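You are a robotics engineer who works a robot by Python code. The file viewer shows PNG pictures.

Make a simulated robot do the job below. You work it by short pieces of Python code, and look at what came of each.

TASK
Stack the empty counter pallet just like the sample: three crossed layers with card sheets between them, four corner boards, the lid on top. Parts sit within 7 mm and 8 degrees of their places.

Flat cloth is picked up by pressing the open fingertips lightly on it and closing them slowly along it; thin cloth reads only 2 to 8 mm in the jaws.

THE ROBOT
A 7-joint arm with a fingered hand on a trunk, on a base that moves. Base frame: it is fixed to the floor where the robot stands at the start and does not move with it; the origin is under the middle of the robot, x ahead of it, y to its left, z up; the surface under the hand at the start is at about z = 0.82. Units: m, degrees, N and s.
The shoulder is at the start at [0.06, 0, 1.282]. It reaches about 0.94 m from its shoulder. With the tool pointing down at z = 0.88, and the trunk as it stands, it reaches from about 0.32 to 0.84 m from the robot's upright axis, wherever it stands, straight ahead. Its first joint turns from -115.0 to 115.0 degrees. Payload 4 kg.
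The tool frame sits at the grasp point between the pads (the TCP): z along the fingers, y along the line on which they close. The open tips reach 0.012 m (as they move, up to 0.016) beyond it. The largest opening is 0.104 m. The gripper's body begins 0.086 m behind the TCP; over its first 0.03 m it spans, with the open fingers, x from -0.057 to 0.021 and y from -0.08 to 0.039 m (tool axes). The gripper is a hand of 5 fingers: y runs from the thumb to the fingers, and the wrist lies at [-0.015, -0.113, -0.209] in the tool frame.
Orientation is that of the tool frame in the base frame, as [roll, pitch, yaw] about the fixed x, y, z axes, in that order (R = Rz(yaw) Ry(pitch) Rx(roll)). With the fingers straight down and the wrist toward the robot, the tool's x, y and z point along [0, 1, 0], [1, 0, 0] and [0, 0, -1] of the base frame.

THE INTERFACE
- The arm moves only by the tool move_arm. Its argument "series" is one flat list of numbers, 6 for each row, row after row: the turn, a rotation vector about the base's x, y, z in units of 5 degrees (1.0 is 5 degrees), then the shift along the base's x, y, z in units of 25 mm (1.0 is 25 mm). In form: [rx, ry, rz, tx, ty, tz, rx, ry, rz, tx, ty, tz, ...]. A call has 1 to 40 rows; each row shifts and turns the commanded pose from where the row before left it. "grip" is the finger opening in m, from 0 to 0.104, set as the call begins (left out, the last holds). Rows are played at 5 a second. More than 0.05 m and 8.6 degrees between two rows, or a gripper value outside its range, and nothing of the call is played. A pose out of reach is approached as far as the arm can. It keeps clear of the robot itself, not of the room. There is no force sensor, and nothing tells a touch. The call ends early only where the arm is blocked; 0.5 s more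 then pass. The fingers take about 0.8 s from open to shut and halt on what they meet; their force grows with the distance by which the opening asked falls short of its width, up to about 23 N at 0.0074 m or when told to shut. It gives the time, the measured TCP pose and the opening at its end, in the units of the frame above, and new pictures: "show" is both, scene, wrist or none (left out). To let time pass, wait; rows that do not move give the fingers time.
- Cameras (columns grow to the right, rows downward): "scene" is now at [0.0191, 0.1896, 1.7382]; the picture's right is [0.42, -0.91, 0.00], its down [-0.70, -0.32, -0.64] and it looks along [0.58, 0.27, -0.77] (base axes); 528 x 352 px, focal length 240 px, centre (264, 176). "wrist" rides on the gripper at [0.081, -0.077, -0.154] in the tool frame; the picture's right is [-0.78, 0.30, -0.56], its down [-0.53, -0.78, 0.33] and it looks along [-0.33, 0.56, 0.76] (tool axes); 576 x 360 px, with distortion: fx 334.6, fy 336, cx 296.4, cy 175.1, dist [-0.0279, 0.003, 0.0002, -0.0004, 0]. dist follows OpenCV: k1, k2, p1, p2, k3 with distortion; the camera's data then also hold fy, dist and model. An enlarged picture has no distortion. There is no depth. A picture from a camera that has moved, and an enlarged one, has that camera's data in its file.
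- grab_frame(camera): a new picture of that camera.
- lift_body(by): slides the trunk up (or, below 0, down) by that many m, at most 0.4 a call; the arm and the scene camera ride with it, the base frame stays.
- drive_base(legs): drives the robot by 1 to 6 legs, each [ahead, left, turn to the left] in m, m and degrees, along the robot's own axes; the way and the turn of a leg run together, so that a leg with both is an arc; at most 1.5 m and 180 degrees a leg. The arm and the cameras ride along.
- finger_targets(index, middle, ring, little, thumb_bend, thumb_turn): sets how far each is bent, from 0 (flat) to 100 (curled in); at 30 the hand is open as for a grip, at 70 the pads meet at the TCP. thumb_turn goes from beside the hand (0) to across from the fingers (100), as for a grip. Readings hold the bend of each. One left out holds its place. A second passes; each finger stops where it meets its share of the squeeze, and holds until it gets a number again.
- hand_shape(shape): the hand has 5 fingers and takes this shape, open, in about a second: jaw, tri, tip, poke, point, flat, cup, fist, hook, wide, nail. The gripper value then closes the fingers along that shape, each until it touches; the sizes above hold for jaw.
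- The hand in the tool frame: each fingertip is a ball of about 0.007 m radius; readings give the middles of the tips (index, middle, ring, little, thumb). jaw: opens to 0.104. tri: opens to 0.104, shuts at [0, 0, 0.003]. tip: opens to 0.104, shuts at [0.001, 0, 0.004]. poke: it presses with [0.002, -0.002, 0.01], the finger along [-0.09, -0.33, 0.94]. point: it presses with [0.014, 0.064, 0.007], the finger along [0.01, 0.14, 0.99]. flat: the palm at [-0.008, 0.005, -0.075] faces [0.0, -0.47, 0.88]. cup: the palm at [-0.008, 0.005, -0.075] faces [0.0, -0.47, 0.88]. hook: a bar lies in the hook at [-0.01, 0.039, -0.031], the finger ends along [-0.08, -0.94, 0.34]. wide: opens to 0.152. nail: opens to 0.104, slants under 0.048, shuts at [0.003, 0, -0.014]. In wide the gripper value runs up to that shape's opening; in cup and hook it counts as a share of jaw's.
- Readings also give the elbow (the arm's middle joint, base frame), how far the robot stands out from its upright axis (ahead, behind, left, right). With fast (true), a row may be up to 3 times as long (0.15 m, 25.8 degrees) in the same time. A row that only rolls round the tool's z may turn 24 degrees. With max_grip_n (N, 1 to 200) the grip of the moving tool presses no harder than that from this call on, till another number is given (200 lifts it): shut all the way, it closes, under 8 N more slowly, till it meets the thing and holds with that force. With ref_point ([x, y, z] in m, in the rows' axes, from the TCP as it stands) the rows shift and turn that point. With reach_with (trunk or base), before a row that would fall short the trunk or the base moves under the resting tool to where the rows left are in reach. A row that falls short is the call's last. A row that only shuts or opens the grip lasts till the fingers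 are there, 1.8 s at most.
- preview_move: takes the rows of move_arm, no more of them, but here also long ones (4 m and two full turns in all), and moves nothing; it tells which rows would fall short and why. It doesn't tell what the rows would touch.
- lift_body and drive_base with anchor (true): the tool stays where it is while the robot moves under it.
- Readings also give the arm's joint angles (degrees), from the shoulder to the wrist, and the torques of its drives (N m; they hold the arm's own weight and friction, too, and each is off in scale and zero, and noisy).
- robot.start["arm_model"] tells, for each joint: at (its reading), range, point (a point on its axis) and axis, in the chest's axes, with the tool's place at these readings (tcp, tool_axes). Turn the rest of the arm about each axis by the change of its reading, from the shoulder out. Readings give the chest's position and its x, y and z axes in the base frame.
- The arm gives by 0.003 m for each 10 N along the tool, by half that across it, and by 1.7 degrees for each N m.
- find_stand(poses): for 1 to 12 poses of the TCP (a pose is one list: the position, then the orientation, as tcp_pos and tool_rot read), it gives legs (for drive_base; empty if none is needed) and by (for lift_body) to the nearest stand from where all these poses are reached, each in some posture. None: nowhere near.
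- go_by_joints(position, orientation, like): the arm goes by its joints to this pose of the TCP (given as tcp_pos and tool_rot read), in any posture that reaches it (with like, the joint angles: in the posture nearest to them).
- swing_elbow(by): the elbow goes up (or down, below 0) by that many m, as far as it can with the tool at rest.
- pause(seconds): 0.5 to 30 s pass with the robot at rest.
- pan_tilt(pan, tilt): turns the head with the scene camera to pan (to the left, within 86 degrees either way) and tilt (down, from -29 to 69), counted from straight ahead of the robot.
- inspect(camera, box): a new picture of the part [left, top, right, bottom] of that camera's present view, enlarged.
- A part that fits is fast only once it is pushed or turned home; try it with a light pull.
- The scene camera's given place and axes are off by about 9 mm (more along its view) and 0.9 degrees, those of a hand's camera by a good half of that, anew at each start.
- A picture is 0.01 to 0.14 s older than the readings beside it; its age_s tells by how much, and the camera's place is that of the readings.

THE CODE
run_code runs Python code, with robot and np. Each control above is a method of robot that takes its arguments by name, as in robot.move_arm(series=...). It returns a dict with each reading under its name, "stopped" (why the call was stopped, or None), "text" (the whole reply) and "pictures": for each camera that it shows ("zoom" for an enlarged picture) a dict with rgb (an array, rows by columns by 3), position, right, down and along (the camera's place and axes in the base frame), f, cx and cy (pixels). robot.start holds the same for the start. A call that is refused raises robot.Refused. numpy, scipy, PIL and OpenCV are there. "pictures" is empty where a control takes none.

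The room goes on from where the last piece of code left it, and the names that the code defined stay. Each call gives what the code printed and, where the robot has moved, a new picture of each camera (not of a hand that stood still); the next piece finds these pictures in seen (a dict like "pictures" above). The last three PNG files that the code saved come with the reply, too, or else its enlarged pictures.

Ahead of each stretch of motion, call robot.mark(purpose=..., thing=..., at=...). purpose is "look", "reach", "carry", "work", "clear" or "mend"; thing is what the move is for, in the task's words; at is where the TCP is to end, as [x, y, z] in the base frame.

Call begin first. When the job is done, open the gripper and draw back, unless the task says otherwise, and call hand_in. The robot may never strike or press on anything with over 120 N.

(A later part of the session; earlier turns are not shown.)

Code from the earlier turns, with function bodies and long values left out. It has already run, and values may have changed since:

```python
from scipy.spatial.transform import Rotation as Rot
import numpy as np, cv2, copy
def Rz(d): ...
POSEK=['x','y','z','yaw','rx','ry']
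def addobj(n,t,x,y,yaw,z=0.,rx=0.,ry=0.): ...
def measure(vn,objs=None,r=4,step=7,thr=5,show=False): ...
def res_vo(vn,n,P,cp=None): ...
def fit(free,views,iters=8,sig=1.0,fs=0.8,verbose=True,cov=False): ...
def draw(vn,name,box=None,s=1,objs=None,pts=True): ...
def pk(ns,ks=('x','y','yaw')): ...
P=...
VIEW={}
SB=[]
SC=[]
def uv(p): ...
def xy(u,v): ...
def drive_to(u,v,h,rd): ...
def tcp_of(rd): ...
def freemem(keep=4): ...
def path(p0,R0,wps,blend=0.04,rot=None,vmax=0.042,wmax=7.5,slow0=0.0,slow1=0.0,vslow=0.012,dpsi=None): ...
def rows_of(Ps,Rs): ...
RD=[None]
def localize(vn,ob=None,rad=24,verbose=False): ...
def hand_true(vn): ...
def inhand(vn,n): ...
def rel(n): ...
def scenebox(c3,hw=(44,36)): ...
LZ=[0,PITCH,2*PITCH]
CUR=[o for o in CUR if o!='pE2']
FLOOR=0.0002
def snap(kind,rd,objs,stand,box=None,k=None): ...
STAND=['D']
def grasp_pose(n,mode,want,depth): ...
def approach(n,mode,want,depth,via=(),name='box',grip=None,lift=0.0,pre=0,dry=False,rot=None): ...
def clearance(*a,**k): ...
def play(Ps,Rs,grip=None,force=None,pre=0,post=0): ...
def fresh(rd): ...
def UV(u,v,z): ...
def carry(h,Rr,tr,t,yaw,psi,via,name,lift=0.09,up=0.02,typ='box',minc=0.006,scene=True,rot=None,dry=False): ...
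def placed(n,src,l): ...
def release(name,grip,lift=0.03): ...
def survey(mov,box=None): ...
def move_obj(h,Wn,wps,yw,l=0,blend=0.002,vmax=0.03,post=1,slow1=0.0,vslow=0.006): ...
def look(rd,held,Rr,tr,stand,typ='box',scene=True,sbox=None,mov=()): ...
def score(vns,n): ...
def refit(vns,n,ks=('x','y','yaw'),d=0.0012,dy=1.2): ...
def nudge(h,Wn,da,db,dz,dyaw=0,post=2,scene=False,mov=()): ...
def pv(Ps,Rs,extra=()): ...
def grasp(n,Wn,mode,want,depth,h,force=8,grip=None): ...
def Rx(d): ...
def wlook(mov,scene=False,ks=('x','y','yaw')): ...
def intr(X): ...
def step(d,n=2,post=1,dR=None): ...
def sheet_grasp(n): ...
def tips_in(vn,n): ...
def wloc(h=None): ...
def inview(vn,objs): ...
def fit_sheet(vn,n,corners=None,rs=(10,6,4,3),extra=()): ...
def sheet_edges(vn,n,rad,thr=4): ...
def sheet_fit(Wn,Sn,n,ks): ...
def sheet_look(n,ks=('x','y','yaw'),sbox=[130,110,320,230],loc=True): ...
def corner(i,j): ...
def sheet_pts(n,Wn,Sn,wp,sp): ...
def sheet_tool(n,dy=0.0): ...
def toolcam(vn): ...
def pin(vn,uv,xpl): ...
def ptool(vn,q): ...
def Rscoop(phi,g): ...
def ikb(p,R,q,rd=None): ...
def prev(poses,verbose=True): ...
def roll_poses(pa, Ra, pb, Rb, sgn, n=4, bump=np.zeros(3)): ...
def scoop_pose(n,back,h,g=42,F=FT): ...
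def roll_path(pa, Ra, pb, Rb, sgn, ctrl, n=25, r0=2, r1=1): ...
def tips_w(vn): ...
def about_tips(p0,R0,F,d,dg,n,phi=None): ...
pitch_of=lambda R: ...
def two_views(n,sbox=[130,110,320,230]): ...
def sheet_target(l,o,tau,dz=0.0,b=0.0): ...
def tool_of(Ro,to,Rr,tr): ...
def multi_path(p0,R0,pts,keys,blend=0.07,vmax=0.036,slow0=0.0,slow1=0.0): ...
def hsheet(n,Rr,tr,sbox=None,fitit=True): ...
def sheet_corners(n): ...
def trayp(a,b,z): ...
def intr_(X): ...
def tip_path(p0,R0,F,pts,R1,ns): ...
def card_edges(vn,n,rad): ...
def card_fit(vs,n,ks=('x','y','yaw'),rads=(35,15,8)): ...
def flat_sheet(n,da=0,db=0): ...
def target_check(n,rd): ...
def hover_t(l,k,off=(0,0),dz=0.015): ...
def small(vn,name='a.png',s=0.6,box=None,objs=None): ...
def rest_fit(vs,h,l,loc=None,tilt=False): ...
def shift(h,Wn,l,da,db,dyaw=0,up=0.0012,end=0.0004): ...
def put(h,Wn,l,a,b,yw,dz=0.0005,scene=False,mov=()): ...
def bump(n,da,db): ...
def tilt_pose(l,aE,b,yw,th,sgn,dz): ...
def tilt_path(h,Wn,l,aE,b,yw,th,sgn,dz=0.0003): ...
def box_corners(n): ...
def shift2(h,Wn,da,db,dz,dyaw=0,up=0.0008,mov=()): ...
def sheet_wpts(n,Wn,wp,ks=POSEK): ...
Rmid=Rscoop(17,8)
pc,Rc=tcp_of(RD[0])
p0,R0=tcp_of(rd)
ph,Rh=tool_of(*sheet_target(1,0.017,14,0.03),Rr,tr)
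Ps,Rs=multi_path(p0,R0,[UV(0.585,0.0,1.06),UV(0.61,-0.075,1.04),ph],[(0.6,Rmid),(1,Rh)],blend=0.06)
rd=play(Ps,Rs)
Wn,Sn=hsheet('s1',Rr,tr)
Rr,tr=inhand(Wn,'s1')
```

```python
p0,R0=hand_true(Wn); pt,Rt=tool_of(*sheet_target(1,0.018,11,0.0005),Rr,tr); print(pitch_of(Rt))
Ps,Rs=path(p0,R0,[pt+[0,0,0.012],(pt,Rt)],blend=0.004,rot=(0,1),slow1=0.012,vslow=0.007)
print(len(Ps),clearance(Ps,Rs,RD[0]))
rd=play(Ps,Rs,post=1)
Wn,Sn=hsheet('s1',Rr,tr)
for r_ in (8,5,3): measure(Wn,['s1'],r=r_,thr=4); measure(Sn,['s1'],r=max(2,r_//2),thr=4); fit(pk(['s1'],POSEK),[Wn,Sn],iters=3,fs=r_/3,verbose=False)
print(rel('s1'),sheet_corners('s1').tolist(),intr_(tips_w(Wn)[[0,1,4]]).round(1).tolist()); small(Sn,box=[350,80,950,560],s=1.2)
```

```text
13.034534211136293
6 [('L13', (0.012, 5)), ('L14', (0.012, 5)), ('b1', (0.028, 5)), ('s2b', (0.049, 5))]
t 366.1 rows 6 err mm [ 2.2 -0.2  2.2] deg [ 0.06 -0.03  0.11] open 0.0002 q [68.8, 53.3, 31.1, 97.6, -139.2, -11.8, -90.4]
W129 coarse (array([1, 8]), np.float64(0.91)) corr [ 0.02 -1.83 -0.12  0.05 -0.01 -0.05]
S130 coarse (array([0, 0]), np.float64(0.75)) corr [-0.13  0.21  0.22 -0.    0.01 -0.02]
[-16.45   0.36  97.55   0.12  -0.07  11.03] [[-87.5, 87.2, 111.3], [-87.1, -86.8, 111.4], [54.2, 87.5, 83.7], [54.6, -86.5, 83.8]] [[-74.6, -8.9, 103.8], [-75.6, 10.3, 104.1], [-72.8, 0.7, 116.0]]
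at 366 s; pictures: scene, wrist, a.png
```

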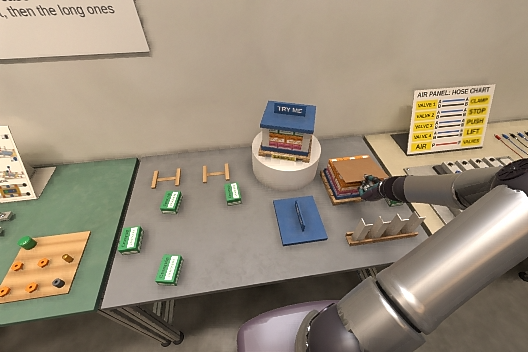

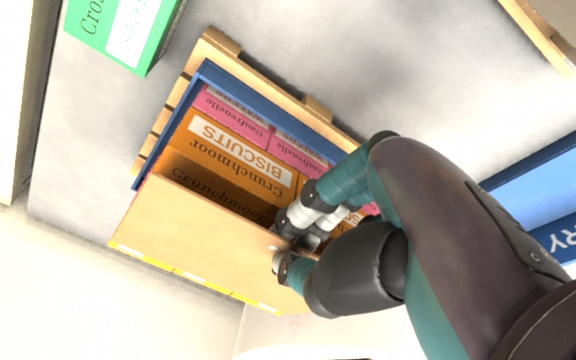

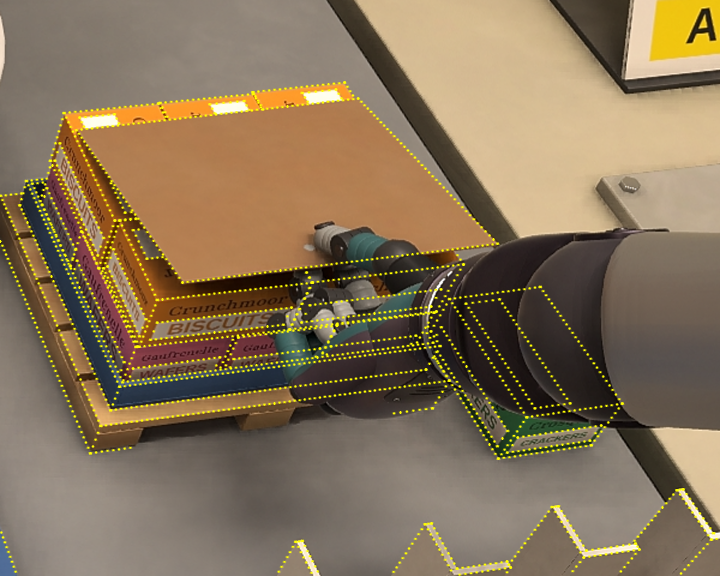

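```python
p0,R0=hand_true(Wn); F=np.array([0,0.0171,0.0043]); R1=Rscoop(P['tray.yaw'],26)
Ps,Rs=tip_path(p0,R0,F,[trayp(-0.083,0.0003,0.084),trayp(-0.085,0.0003,0.0726)],R1,[2,2]); print(intr_(p0+R0@F).round(1))
rd=play(Ps,Rs,grip=0.02,pre=1,post=1); print(rd['fingertips'])
addobj('s1','sheet',*trayp(-0.020,0,0)[:2],P['tray.yaw'],P['ph']+P['tf']+FLOOR+LZ[1]+0.040,0,0); CUR.append('s1')
def flat_sheet2(n,da=0,db=0,rs=(20,10,6,4,3)):
    rd=RD[0]; bump(n,da,db); fx=[o for o in CUR if o not in SB+SC+[n,'s2b']]
    Wn=snap('wrist',rd,CUR,STAND[0]); VIEW[Wn]['objs']=inview(Wn,CUR); localize(Wn,inview(Wn,fx))
    Sn=snap('scene',rd,CUR,STAND[0],scenebox(np.r_[xy(0.70,0.02),0.9],(84,56))); VIEW[Sn]['objs']=inview(Sn,CUR); localize(Sn,inview(Sn,fx))
    for r_ in rs: measure(Wn,[n],r=r_,thr=4); measure(Sn,[n],r=max(2,r_//2),thr=4); fit(pk([n],('x','y','yaw')),[Wn,Sn],iters=3,fs=r_/4,verbose=False)
    for v in (Wn,Sn):
        if n in VIEW[v]['obs']:
            ids=VIEW[v]['obs'][n][0]; r_=res_vo(v,n,P); print('  ',v,[(int(i),int((ids==i).sum()),float(np.median(r_[ids==i]).round(2))) for i in sorted(set(ids))])
    print(rel(n),sheet_corners(n).tolist()); print('tips',intr_(tips_w(Wn)[[0,1,4]]).round(1).tolist()); freemem(); return Wn,Sn
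Wn,Sn=flat_sheet2('s1'); draw(Wn,'a.png',objs=['s1'],box=[100,300,1260,1080],s=0.9); draw(Sn,'b.png',objs=['s1'],box=[400,100,900,500],s=1.5)
```

```text
[[-77.2   1.2  89.6]]
t 368.7 rows 6 err mm [0.6 0.3 0.3] deg [ 0.03 -0.1  -0.26] open 0.021 q [46.8, 48.3, 6.0, 92.9, -142.8, -23.1, -75.6]
[[0.0093, 0.0174, 0.004], [-0.0093, 0.0171, 0.0044], [-0.025, -0.0064, -0.0546], [-0.0361, -0.0089, -0.0623], [0.0003, -0.0179, 0.0026]]
W131 coarse (array([-5,  2]), np.float64(0.87)) corr [ 1.32 -0.96  0.02 -0.02 -0.01 -0.11]
S132 coarse (array([0, 0]), np.float64(0.78)) corr [ 0.15 -0.23 -0.1  -0.03 -0.   -0.02]
   W131 [(0, 30, -0.03), (1, 24, 0.11), (2, 9, 1.2), (3, 15, -0.1)]
   S132 [(0, 12, 0.05), (1, 30, -0.29), (2, 24, -0.62), (3, 10, 0.0)]
[-18.64  -0.19  81.8   -0.1    0.     0.  ] [[-90.6, 86.9, 81.8], [-90.9, -87.0, 81.8], [53.7, 86.7, 81.8], [53.4, -87.3, 81.8]]
tips [[-85.1, -8.5, 72.2], [-84.5, 10.1, 72.3], [-70.8, 0.4, 104.5]]
at 369 s; pictures: scene, wrist, a.png, b.png
```

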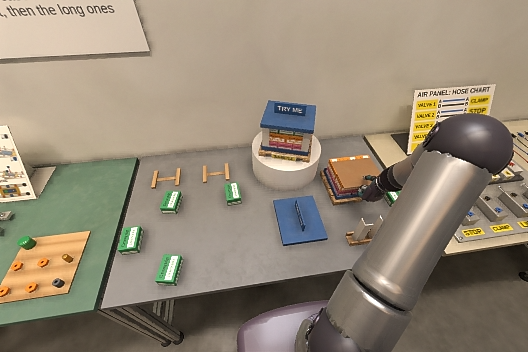

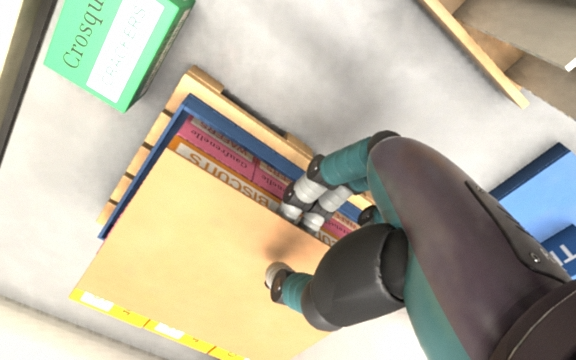

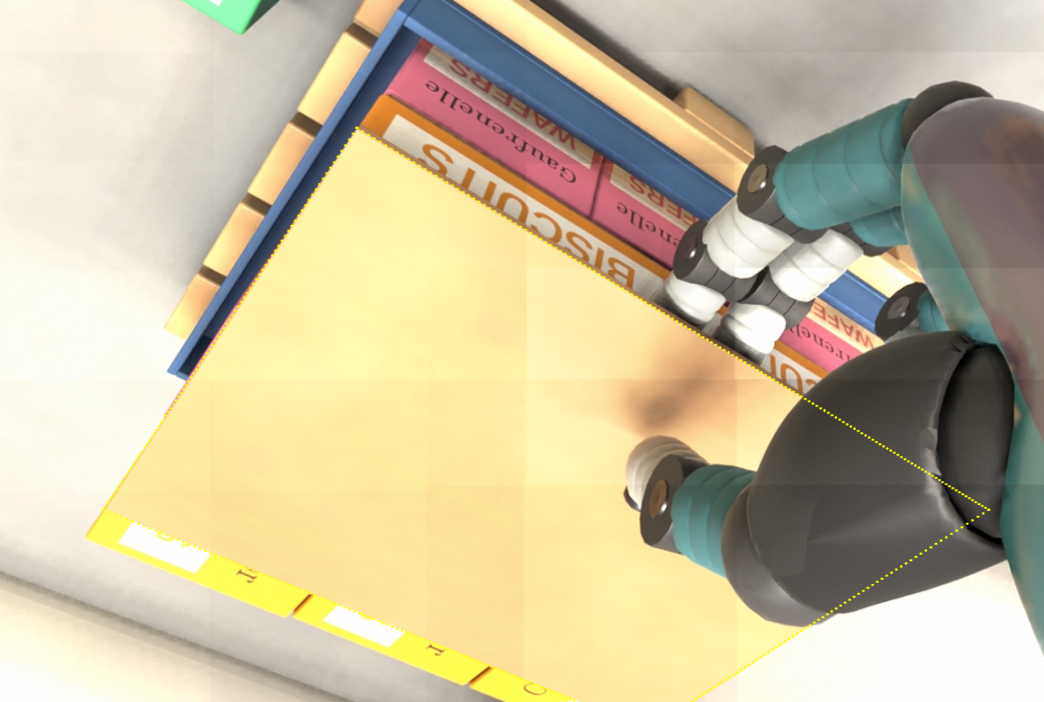

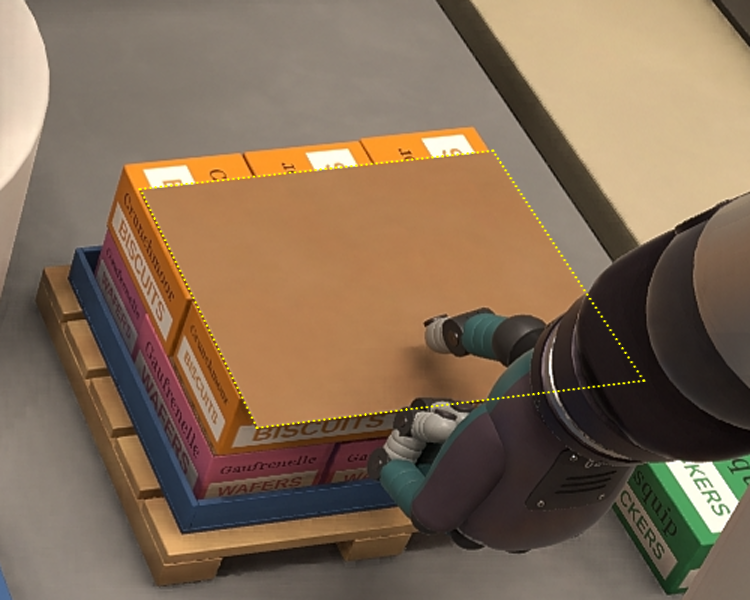

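```python
p0,R0=hand_true(Wn); R1=Rscoop(P['tray.yaw']+0.8,26); zz=0.0838
X=[p0+R0@F,trayp(-0.099,0,0.0735),trayp(-0.102,-0.0002,zz)]+[trayp(a,-0.0002,zz) for a in np.linspace(-0.0995,-0.0855,4)]; Rs=[R0]+[R1]*6
Ps=np.array([x-R@F for x,R in zip(X,Rs)]); print(clearance(Ps,Rs,RD[0],skip=['s1']))
robot.mark(purpose='work',thing='card sheet',at=[float(x) for x in trayp(-0.079,0,zz)-R1@F])
rd=play(Ps,Rs,post=1)
Wn,Sn=flat_sheet2('s1',0.0115,rs=(12,8,5,3)); draw(Wn,'a.png',objs=['s1'],box=[100,300,1260,1080],s=0.8); draw(Sn,'b.png',objs=['s1'],box=[400,100,900,500],s=1.2)
```

```text
[('L13', (0.003, 0)), ('L14', (0.004, 0)), ('s2b', (0.025, 0)), ('L01', (0.026, 0))]
t 370.5 rows 7 err mm [ 0.6 -1.   0.6] deg [ 0.1   0.03 -0.16] open 0.021 q [45.7, 46.7, 3.9, 92.8, -141.5, -25.6, -77.0]
W133 coarse (array([3, 5]), np.float64(0.86)) corr [-1.03 -0.84  1.09  0.12 -0.05 -0.05]
S134 coarse (array([0, 0]), np.float64(0.79)) corr [ 0.3  -0.38  0.08 -0.04 -0.01  0.  ]
   W133 [(0, 29, 0.15), (1, 27, 0.16), (2, 12, 0.79), (3, 19, 0.23)]
   S134 [(0, 15, 0.06), (1, 30, -0.08), (2, 23, -0.53), (3, 12, -0.58)]
[-5.83 -0.84 81.8  -0.82  0.    0.  ] [[-76.7, 87.2, 81.8], [-79.2, -86.8, 81.8], [67.6, 85.1, 81.8], [65.1, -88.9, 81.8]]
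tips [[-86.9, -9.5, 84.1], [-86.6, 9.1, 84.2], [-72.8, -0.4, 116.4]]
at 371 s; pictures: scene, wrist, a.png, b.png
```

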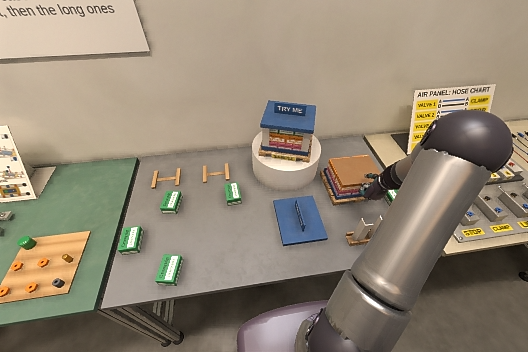

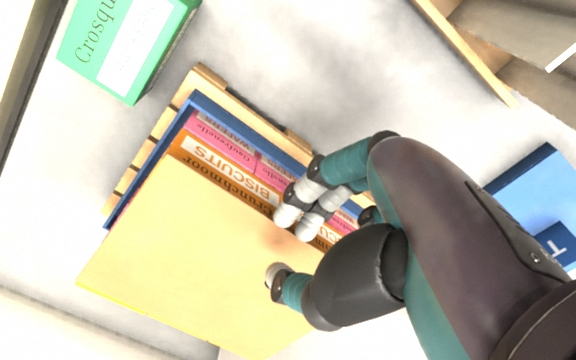

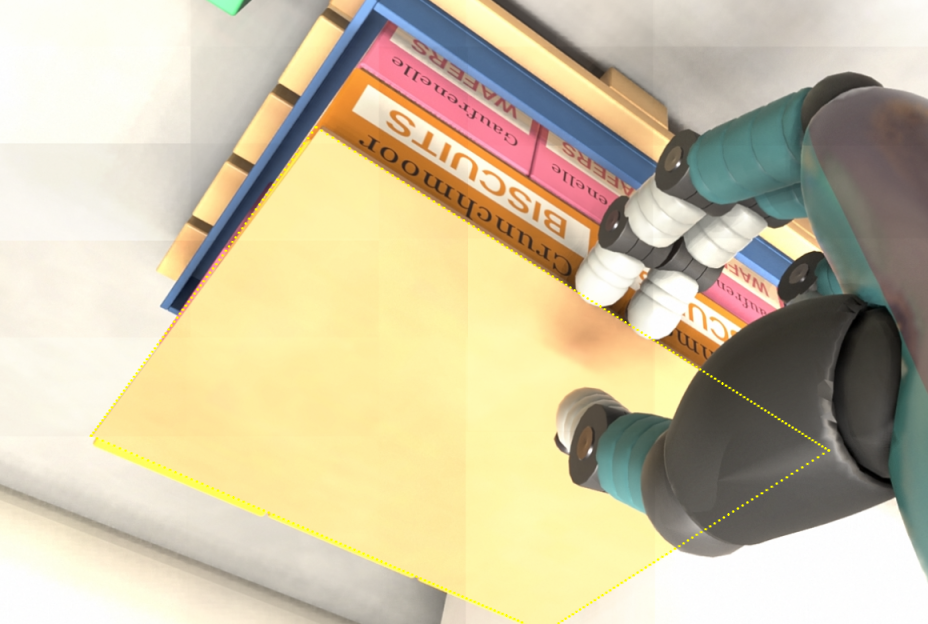

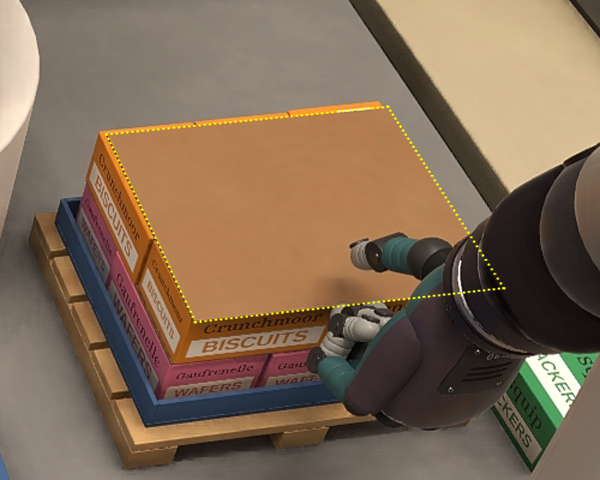

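```python
p0,R0=hand_true(Wn); R1=Rz(3.0)@R0; zz=0.0850
X=[p0+R0@F,trayp(-0.0875,-0.0055,zz),trayp(-0.0855,-0.0055,zz),trayp(-0.0828,-0.0055,zz),trayp(-0.0803,-0.0055,zz)]
Rs=[R0]+[R1]*4; Ps=np.array([x-R@F for x,R in zip(X,Rs)])
rd=play(Ps,Rs,post=1)
Wn,Sn=flat_sheet2('s1',0.0048,0.0008,rs=(8,5,3)); draw(Wn,'a.png',objs=['s1'],box=[100,300,1260,1080],s=0.8); draw(Sn,'b.png',objs=['s1'],box=[400,100,900,500],s=1.2)
```

```text
t 372.1 rows 5 err mm [0.8 0.5 0.9] deg [ 0.11 -0.   -0.07] open 0.021 q [46.0, 48.0, 3.7, 89.8, -142.7, -28.6, -78.5]
W135 coarse (array([-6,  3]), np.float64(0.8)) corr [ 0.39 -0.68  1.53  0.11  0.13  0.02]
S136 coarse (array([0, 0]), np.float64(0.79)) corr [ 0.27 -0.26 -0.02 -0.03 -0.01 -0.  ]
   W135 [(0, 30, -0.05), (1, 27, 0.94), (2, 14, -0.53), (3, 16, 1.05)]
   S136 [(0, 14, 0.59), (1, 30, 0.44), (2, 23, 0.78), (3, 13, 0.91)]
[ 0.39 -0.5  81.8  -1.32  0.    0.  ] [[-69.7, 88.1, 81.8], [-73.7, -85.8, 81.8], [74.5, 84.8, 81.8], [70.5, -89.1, 81.8]]
tips [[-79.4, -14.9, 84.8], [-80.1, 3.7, 84.9], [-65.7, -5.0, 117.1]]
at 372 s; pictures: scene, wrist, a.png, b.png
```

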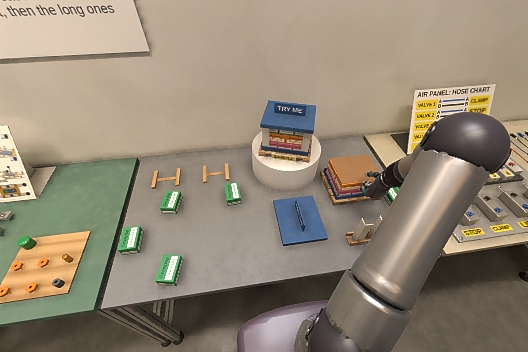

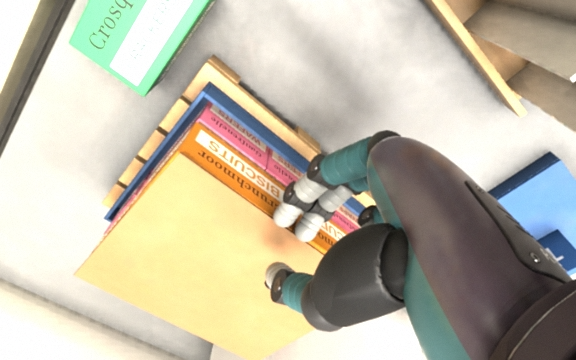

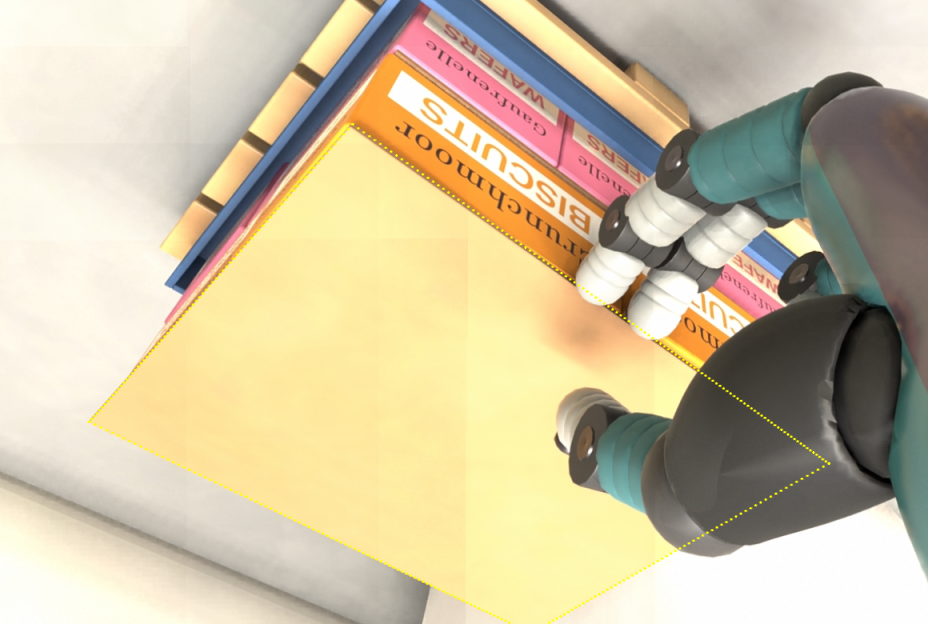

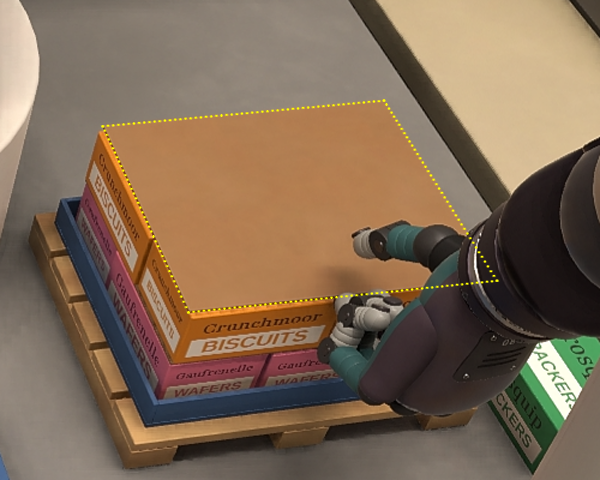

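```python
p0,R0=hand_true(Wn); tg,Rt=grasp_pose('gB','L',20,0.003); ph=tg+[0,0,0.04]
Ps,Rs=roll_path(p0,R0,ph,Rt,+1,[p0+UV(-0.03,0,0.13),UV(0.53,0.12,1.04),UV(0.62,0.48,1.03),ph+UV(-0.02,0.01,0.10)],n=28,r0=2,r1=2)
print(np.linalg.norm(np.array(rows_of(Ps,Rs))[:,:3],axis=1).max()*5,np.linalg.norm(np.array(rows_of(Ps,Rs))[:,3:],axis=1).max()*25)
rdo=dict(RD[0]); rdo['fingertips']=VIEW['W47']['rd']['fingertips']
print(clearance(Ps[:1],Rs[:1],rdo)); cl=clearance(Ps[2:],Rs[2:],rdo); print(cl); print(clearance([tg],[Rt],rdo,skip=['gB'])); assert cl[0][1][0]>0.01
robot.mark(purpose='reach',thing='green cracker box',at=[float(x) for x in tg])
rd=play(Ps,Rs,grip=0.104); print(rd['elbow'])
Wn,ok=target_check('gB',rd); print(ok)
Sn=survey([])
for r_ in (4,3,2): measure(Sn,['s1'],r=r_,thr=4); fit(pk(['s1'],('x','y','yaw')),[Sn],iters=3,verbose=False)
print(rel('s1'),sheet_corners('s1').tolist()); small(Sn,box=[400,80,900,500],s=1.2)
```

```text
7.506967148455096 33.62302122441687
[('L13', (0.017, 0)), ('L14', (0.017, 0)), ('L01', (0.018, 0)), ('s2b', (0.019, 0))]
[('gB', (0.029, 26)), ('L13', (0.03, 0)), ('L14', (0.03, 0)), ('s1', (0.031, 0))]
[('ped', (0.068, 0)), ('Stray', (0.084, 0)), ('Sb0', (0.106, 0)), ('S00', (0.111, 0))]
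t 379.0 rows 28 err mm [0.1 2.3 1.6] deg [-0.24  0.34  0.02] open 0.0954 q [-40.2, 60.4, -35.8, 86.6, -98.0, -15.4, 129.7]
[0.2237, 0.5545, 1.3453]
W137 coarse (array([3, 0]), np.float64(0.9)) corr [-0.32 -0.29 -1.08  0.01 -0.05  0.07]
 target check (array([-1,  0]), np.float64(0.94)) 314 0.14
True
S138 coarse (array([0, 0]), np.float64(0.77)) corr [-0.24 -0.09  0.19 -0.02  0.02 -0.01]
[ 0.5  -0.9  81.8  -1.01  0.    0.  ] [[-70.1, 87.4, 81.8], [-73.2, -86.6, 81.8], [74.2, 84.8, 81.8], [71.1, -89.2, 81.8]]
at 383 s; pictures: scene, wrist, a.png
```

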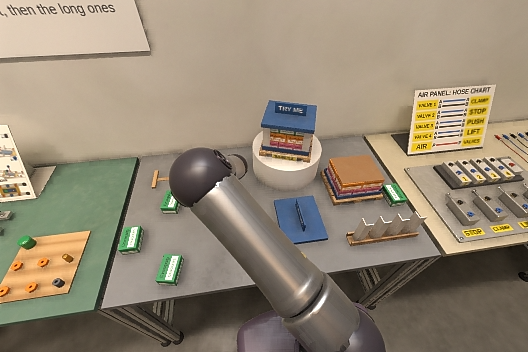

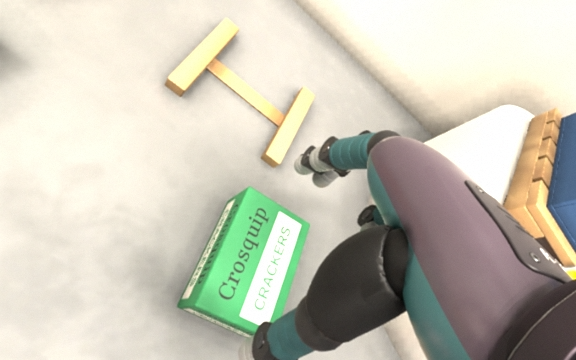

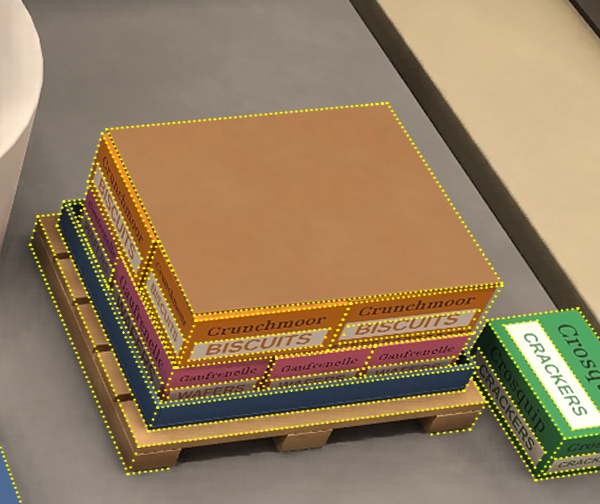

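```python
Rr,tr=grasp('gB',Wn,'L',20,0.003,'h20')
t,yaw=hover_t(2,0,(0.0007,0),0.013)
vs=carry('h20',Rr,tr,t,yaw,17,[UV(0.60,0.34,0.99),UV(0.60,0.08,1.03)],'green cracker box',up=0.025,scene=False); small(vs[0],s=0.5)
```

```text
t 386.9 rows 5 err mm [ 0.4 -1.1 -2. ] deg [-0.22  0.02  0.02] open 0.0954 q [-35.2, 63.5, -28.1, 85.4, -82.1, -9.7, 110.9]
 open tips [[0.0089, 0.0579, 0.0027], [-0.0078, 0.0592, 0.0026], [-0.0003, -0.059, 0.0019]]
closed t 388.8 open 0.0807 tips [[0.0084, 0.0492, 0.0043], [-0.0085, 0.0492, 0.0045], [-0.0001, -0.0486, 0.0028]]
h20 coarse (array([3, 6]), np.float64(0.78)) n 245 med 0.30 [0.582, 0.628, -0.0016, 21.4303, 0.2037, 0.3083]
 in hand [ 0.9  1.1 36.6] [[0.011, 1.0, -0.008], [1.0, -0.011, 0.0], [-0.0, -0.008, -1.0]]
carry 20 [('s1', (0.013, 18)), ('L10', (0.015, 18)), ('L11', (0.015, 18)), ('L13', (0.015, 18))]
t 393.6 rows 19 err mm [-1.3 -1.6  1.3] deg [ 0.16 -0.37 -0.1 ] open 0.0813 q [7.8, 54.0, -42.6, 83.9, -94.2, -46.7, 91.5]
 elbow [0.3386, 0.3422, 1.3783]
W140 coarse (array([-2, -1]), np.float64(0.81)) corr [ 1.23  0.88 -0.48  0.13 -0.07  0.02]
h20 coarse (array([1, 1]), np.float64(0.84)) n 247 med 0.28 [0.6646, 0.1853, 0.1282, 16.1426, -0.1631, -0.1051]
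h20 rel [-29.25  57.79  97.35  -0.82  -0.19  -0.05]
at 394 s; pictures: scene, wrist, a.png
```

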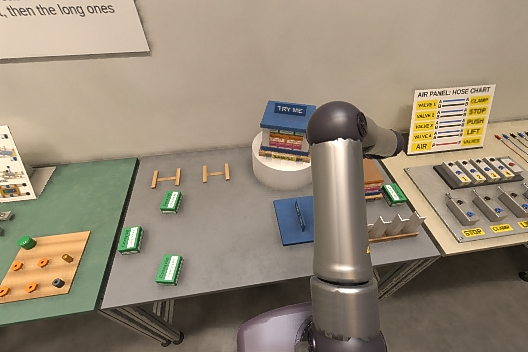

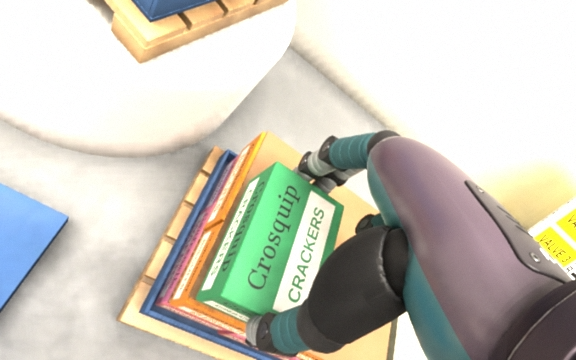

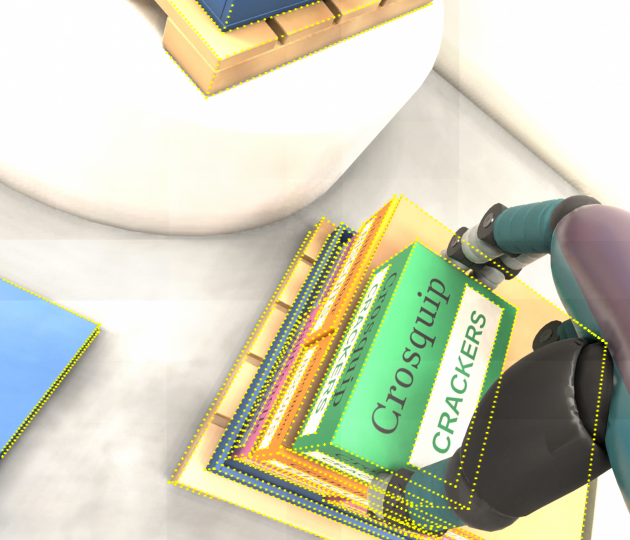

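```python
def put1(h,Wn,l,a,b,yw,dz=0.0005):
    Rr,tr=inhand(Wn,h); Ps,Rs=move_obj(h,Wn,[(a,b,0.006),(a,b,dz)],yw,l,blend=0.001,slow1=0.02,vslow=0.005)
    rd=play(Ps,Rs,post=1); vs=look(rd,h,Rr,tr,STAND[0],scene=False); rest_fit(vs,h,l,loc=True); print('   wanted',a*1000,b*1000,box_corners(h)); return vs
vs=put1('h20',vs[0],2,-0.0285,0.0585,0); small(vs[0],box=[250,350,1100,1080],s=0.8)
```

```text
t 394.7 rows 4 err mm [-0.4  0.4 -0.3] deg [-0.29  0.01  0.02] open 0.0813 q [8.4, 55.4, -41.6, 83.5, -93.0, -46.4, 89.6]
W141 coarse (array([0, 4]), np.float64(0.81)) corr [-0.23 -0.13  0.76  0.13  0.   -0.08]
h20 coarse (array([0, 1]), np.float64(0.87)) n 243 med 0.35 [0.6659, 0.1871, 0.1145, 17.1538, -0.0409, -0.3918]
h20 rel [-27.49  59.15  83.69   0.19  -0.15  -0.36]
h20 resting [-27.51  59.12  83.4    0.11] sd [0.11, 0.09] [[-0.09, -0.13, 1.19, 0.1, -0.05, -0.06]]
   wanted -28.5 58.5 [[-70.9, 30.1, 83.4], [-71.0, 88.0, 83.4], [16.0, 30.3, 83.4], [15.8, 88.1, 83.4]]
at 395 s; pictures: scene, wrist, a.png
```

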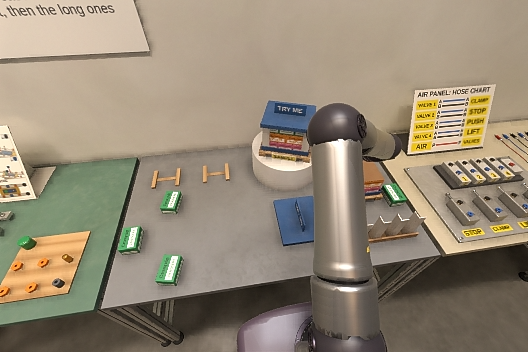

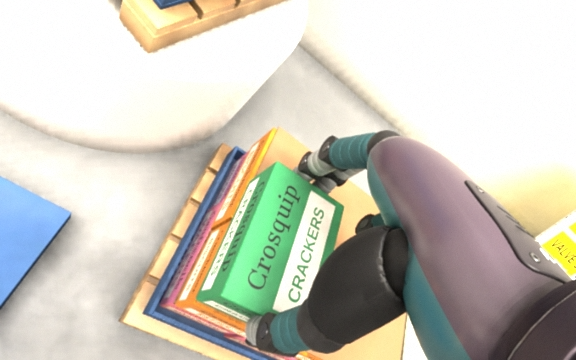

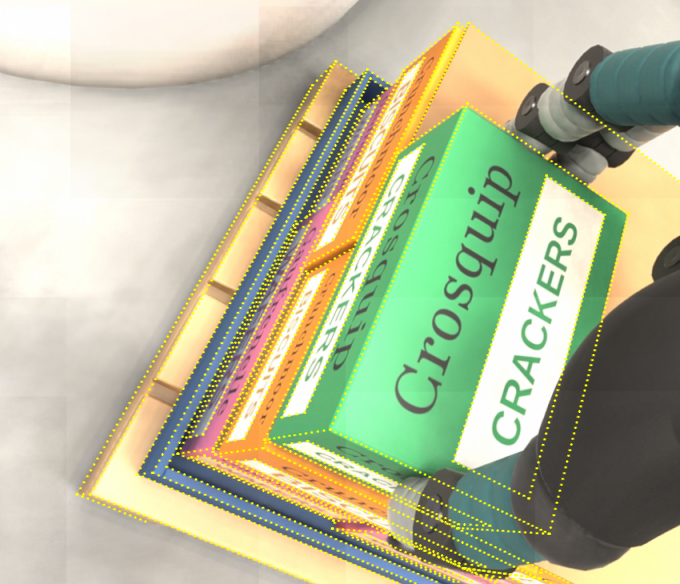

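```python
release('green cracker box',0.104); placed('L20','h20',2); bump('L20',-0.0007,0)
Wn,ok=approach('gA','L',6,0.003,[UV(0.60,0.08,1.03),UV(0.62,0.42,0.98)],'green cracker box',lift=0.055)
Sn=survey(['L20']); small(Sn,box=[400,80,900,500],s=1.0)
```

```text
released 396.4 0.1015 [[0.0094, 0.0579, 0.004], [-0.0094, 0.0589, 0.0047], [0.0, -0.06, 0.0023]]
approach gA 25 [('L20', (0.027, 0)), ('gA', (0.028, 21)), ('s1', (0.066, 0))]
 at grasp [('gC', (0.089, 0)), ('gD', (0.164, 0)), ('wall', (0.242, 0)), ('ped', (0.299, 0))]
t 402.8 rows 24 err mm [ 1.7 -0.3  0.9] deg [-0.03  0.3  -0.09] open 0.1015 q [-38.0, 71.3, 7.5, 49.4, -51.7, 45.6, 83.2]
W142 coarse (array([-1, 10]), np.float64(0.91)) corr [-0.24 -1.24  1.13  0.14  0.03  0.08]
 target check (array([-1,  0]), np.float64(0.94)) 312 0.11
S143 coarse (array([ 0, -1]), np.float64(0.77)) corr [-0.28  0.11  0.16 -0.01  0.02 -0.01]
L20 coarse None n 139 med 0.08 [0.665, 0.1872, 0.1142, 17.2984, 0.0, 0.0]
   L20 rel [-28.37  59.51  83.4    0.34] was [-28.21  59.12  83.4    0.11]
at 403 s; pictures: scene, wrist, a.png
```

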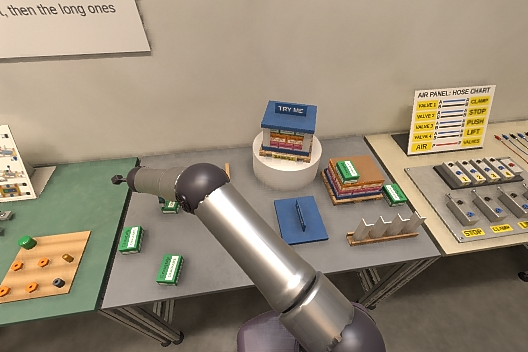

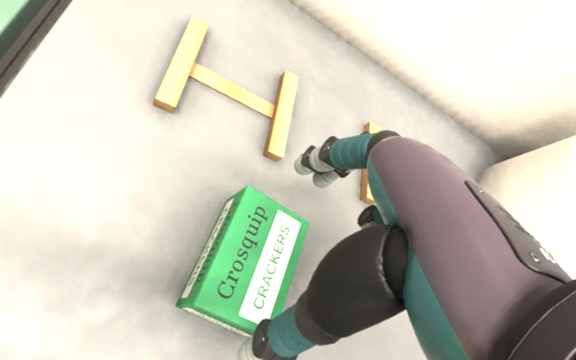

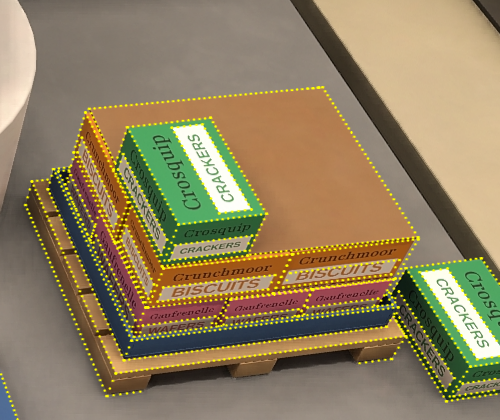

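```python
Rr,tr=grasp('gA',Wn,'L',6,0.003,'h21')
t,yaw=hover_t(2,1,(0.0005,-0.006),0.014)
vs=carry('h21',Rr,tr,t,yaw,17,[UV(0.60,0.40,1.0),UV(0.59,0.04,1.04)],'green cracker box',up=0.055,minc=0.004,scene=False); small(vs[0],s=0.5)
```

```text
t 404.3 rows 5 err mm [-0.  -0.4 -1.3] deg [-0.01  0.1   0.21] open 0.1015 q [-38.4, 75.7, 7.0, 47.6, -53.8, 43.9, 85.8]
 open tips [[0.0094, 0.0579, 0.004], [-0.0094, 0.0589, 0.0047], [0.0, -0.06, 0.0023]]
closed t 406.0 open 0.0833 tips [[0.0089, 0.0464, 0.004], [-0.0091, 0.0488, 0.0033], [0.0003, -0.0498, 0.0025]]
h21 coarse (array([-4,  8]), np.float64(0.8)) n 239 med 0.28 [0.5026, 0.8647, -0.0007, 6.6778, 0.1998, 0.1603]
 in hand [-0.6 -0.6 37.5] [[0.013, 1.0, -0.005], [1.0, -0.013, 0.001], [0.001, -0.005, -1.0]]
carry 28 [('L20', (0.007, 24)), ('s1', (0.014, 26)), ('L11', (0.016, 26)), ('L12', (0.016, 26))]
t 412.9 rows 27 err mm [ 0.2 -0.8  0.8] deg [ 0.11 -0.35 -0.21] open 0.0834 q [70.1, 65.2, 57.4, 73.7, -45.1, 32.7, -15.7]
 elbow [0.2524, 0.0428, 1.3172]
W145 coarse (array([-4, -3]), np.float64(0.85)) corr [ 0.33  0.07  0.68 -0.12  0.01 -0.1 ]
h21 coarse (array([-2,  3]), np.float64(0.85)) n 225 med 0.26 [0.684, 0.1245, 0.129, 16.508, -0.6885, -0.189]
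h21 rel [-28.45  -6.03  98.13  -0.45  -0.71   0.02]
at 413 s; pictures: scene, wrist, a.png
```

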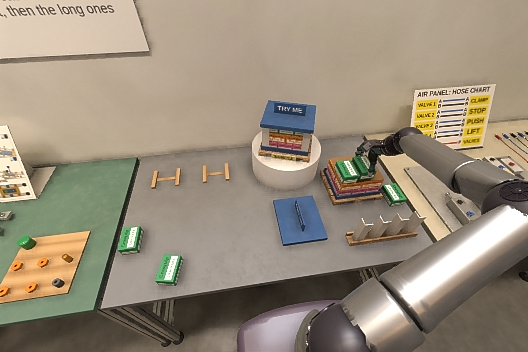

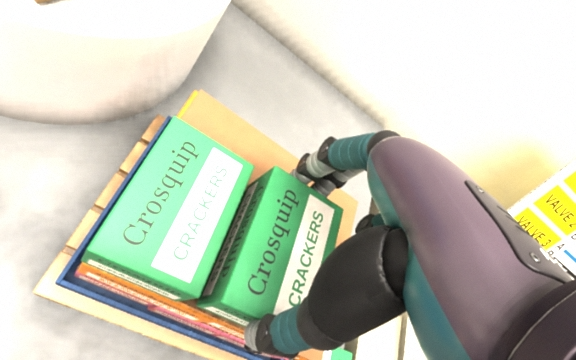

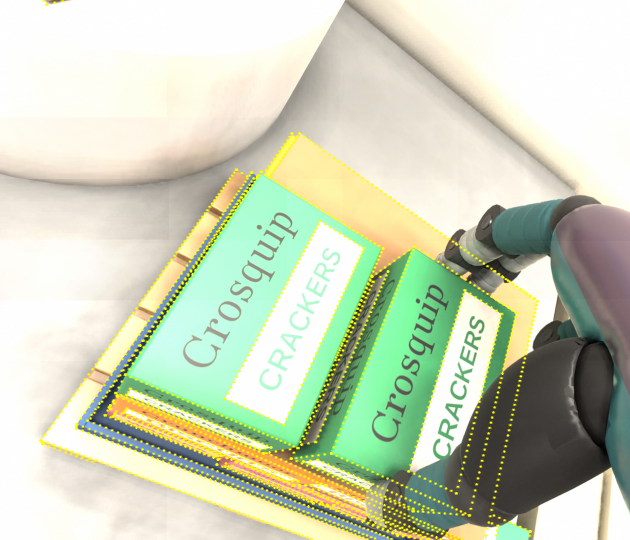

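```python
vs=put('h21',vs[0],2,-0.0288,0.0003,0.1); print(box_corners('h21')); small(vs[0],box=[150,300,1100,1080],s=0.7)
```

```text
t 414.1 rows 5 err mm [-1.2 -1.4  0.2] deg [-0.07 -0.    0.01] open 0.0834 q [69.9, 66.3, 56.8, 74.5, -45.2, 31.4, -16.0]
W146 coarse (array([-6, -5]), np.float64(0.88)) corr [ 0.59  0.75  0.82 -0.08  0.07 -0.08]
h21 coarse (array([1, 0]), np.float64(0.86)) n 134 med 0.13 [0.6818, 0.1299, 0.1142, 17.1092, -0.4284, -0.2034]
h21 rel [-28.99  -0.27  83.35   0.15  -0.47  -0.07]
h21 resting [-29.02   0.05  83.4    0.15] sd [0.07, 0.08] [[0.6, 0.79, 0.84, -0.07, 0.06, -0.08]]
   wanted -28.8 0.3
[[-72.4, -29.0, 83.4], [-72.5, 28.9, 83.4], [14.5, -28.8, 83.4], [14.3, 29.1, 83.4]]
at 414 s; pictures: scene, wrist, a.png
```

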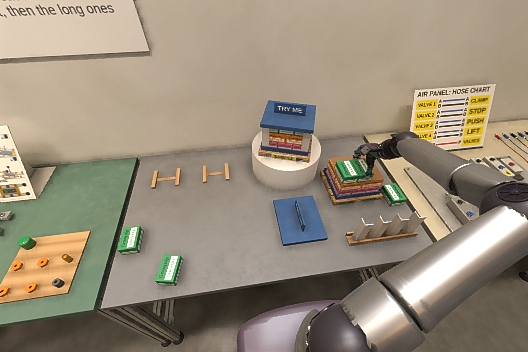

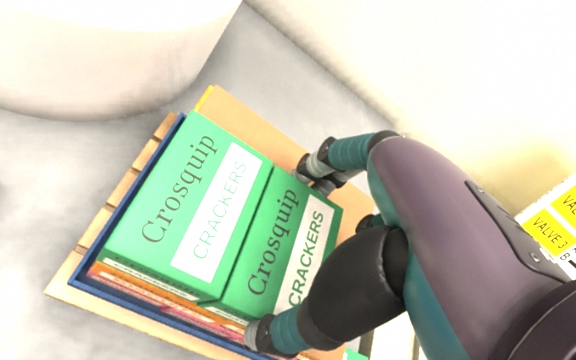

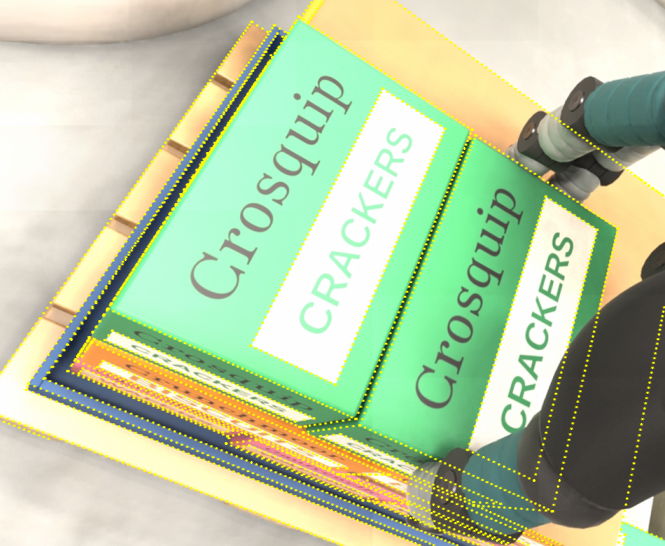

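```python
release('green cracker box',0.104); placed('L21','h21',2); bump('L21',-0.0007,0)
Wn,ok=approach('gC','L',17,0.003,[UV(0.59,0.04,1.04),UV(0.57,0.45,0.99)],'green cracker box',lift=0.055)
Sn=survey(['L20','L21']); small(Sn,box=[400,80,900,500],s=0.8)
```

```text
released 419.3 0.0977 [[0.0091, 0.0567, 0.0036], [-0.0088, 0.059, 0.0037], [0.0, -0.0603, 0.0018]]
approach gC 29 [('gC', (0.028, 25)), ('L21', (0.03, 0)), ('L20', (0.033, 0)), ('s1', (0.069, 0))]
 at grasp [('gD', (0.12, 0)), ('wall', (0.392, 0)), ('ped', (0.471, 0)), ('lid', (0.48, 0))]
t 426.5 rows 28 err mm [ 1.4  1.2 -0.3] deg [-0.03  0.1  -0.14] open 0.0977 q [-72.4, 72.6, -33.0, 55.3, -3.2, 38.4, 68.6]
W147 coarse (array([-1,  3]), np.float64(0.93)) corr [ 0.14 -0.43 -0.15  0.06 -0.    0.01]
 target check (array([-1,  0]), np.float64(0.94)) 315 0.13
S148 coarse (array([ 0, -1]), np.float64(0.77)) corr [-0.3   0.1   0.2  -0.01  0.02 -0.01]
L20 coarse None n 139 med 0.14 [0.665, 0.1873, 0.1142, 17.3214, 0.0, 0.0]
   L20 rel [-28.37  59.54  83.4    0.36] was [-28.37  59.51  83.4    0.34]
L21 coarse None n 93 med 0.07 [0.6809, 0.1305, 0.1142, 17.1548, 0.0, 0.0]
   L21 rel [-29.75   0.57  83.4    0.19] was [-29.72   0.05  83.4    0.15]
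at 431 s; pictures: scene, wrist, a.png
```

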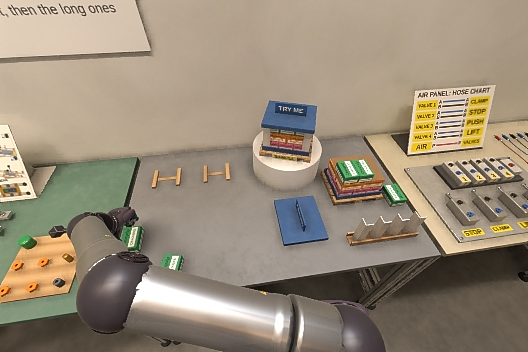

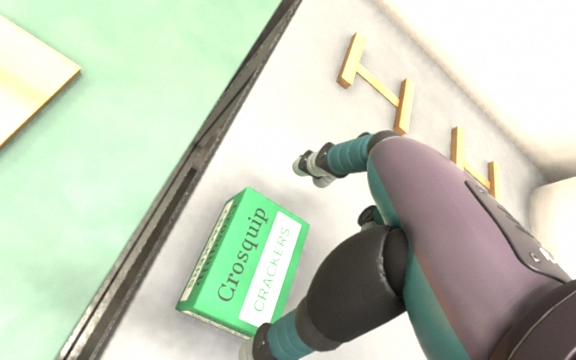

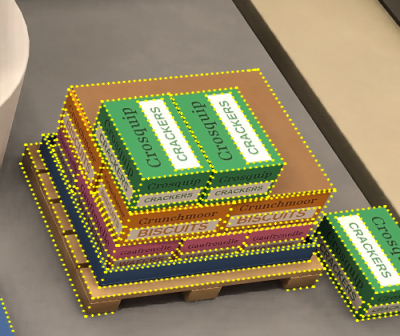

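```python
Rr,tr=grasp('gC',Wn,'L',17,0.003,'h22')
t,yaw=hover_t(2,2,(0.0005,-0.006),0.014)
vs=carry('h22',Rr,tr,t,yaw,17,[UV(0.57,0.42,1.0),UV(0.59,0.0,1.04)],'green cracker box',up=0.055,minc=0.004,scene=False); small(vs[0],s=0.5)
```

```text
t 434.1 rows 5 err mm [-0.9 -2.1  0.5] deg [-0.09  0.29  0.46] open 0.0977 q [-72.5, 76.6, -33.0, 54.5, -3.1, 35.8, 70.4]
 open tips [[0.0091, 0.0567, 0.0036], [-0.0088, 0.059, 0.0037], [0.0, -0.0603, 0.0018]]
closed t 435.6 open 0.0879 tips [[0.0089, 0.0512, 0.0051], [-0.0095, 0.048, 0.0047], [-0.0003, -0.05, 0.0035]]
h22 coarse (array([ 1, 16]), np.float64(0.87)) n 250 med 0.27 [0.3222, 0.9394, -0.0003, 16.8704, 0.0988, 0.6326]
 in hand [-0.3 -0.4 38.3] [[-0.008, 1.0, -0.005], [1.0, 0.008, 0.007], [0.007, -0.005, -1.0]]
carry 31 [('L21', (0.007, 29)), ('s1', (0.014, 29)), ('L12', (0.016, 29)), ('L14', (0.016, 29))]
t 443.4 rows 30 err mm [-0.5  2.8  1.1] deg [ 0.1   0.04 -0.33] open 0.0868 q [70.0, 69.8, 58.1, 62.1, -38.3, 39.3, -29.2]
 elbow [0.2594, 0.035, 1.2943]
W150 coarse (array([-6,  3]), np.float64(0.84)) corr [ 0.67 -0.55  0.73 -0.01  0.07 -0.03]
h22 coarse (array([-1,  1]), np.float64(0.77)) n 178 med 0.24 [0.7013, 0.0704, 0.1285, 16.7714, -1.6333, 0.0409]
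h22 rel [-27.72 -62.87  97.71  -0.19  -1.55   0.52]
at 443 s; pictures: scene, wrist, a.png
```

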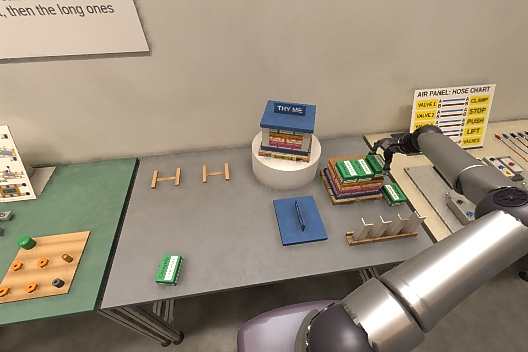

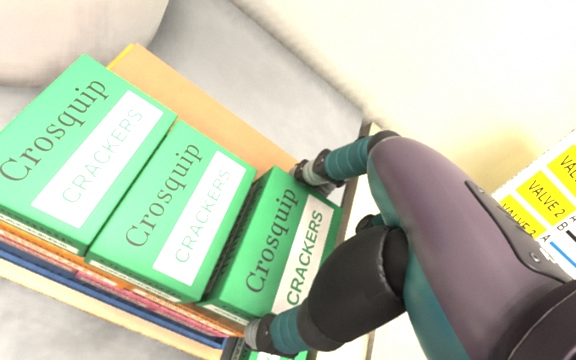

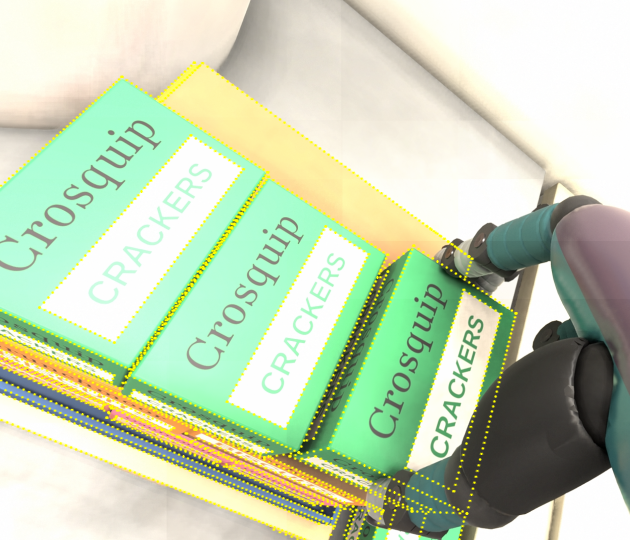

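```python
vs=put('h22',vs[0],2,-0.0286,-0.0581,0.1); print(box_corners('h22')); small(vs[0],box=[150,300,1100,1080],s=0.7)
```

```text
t 444.5 rows 4 err mm [-1.3 -1.  -0.3] deg [ 0.11 -0.07  0.09] open 0.0888 q [70.7, 71.7, 58.7, 62.3, -37.6, 38.6, -30.6]
W151 coarse (array([0, 3]), np.float64(0.85)) corr [ 0.08 -0.93  0.46 -0.08 -0.03 -0.07]
h22 coarse (array([-1, -3]), np.float64(0.81)) n 120 med 0.11 [0.6994, 0.0745, 0.1136, 16.6896, 0.2151, -0.2055]
h22 rel [-28.32 -58.39  82.77  -0.27   0.15  -0.26]
h22 resting [-28.57 -58.19  83.4   -0.43] sd [0.08, 0.08] [[-0.03, -0.94, 0.39, -0.08, 0.01, -0.06]]
   wanted -28.6 -58.1
[[-72.2, -86.8, 83.4], [-71.8, -28.9, 83.4], [14.6, -87.4, 83.4], [15.1, -29.6, 83.4]]
at 445 s; pictures: scene, wrist, a.png
```

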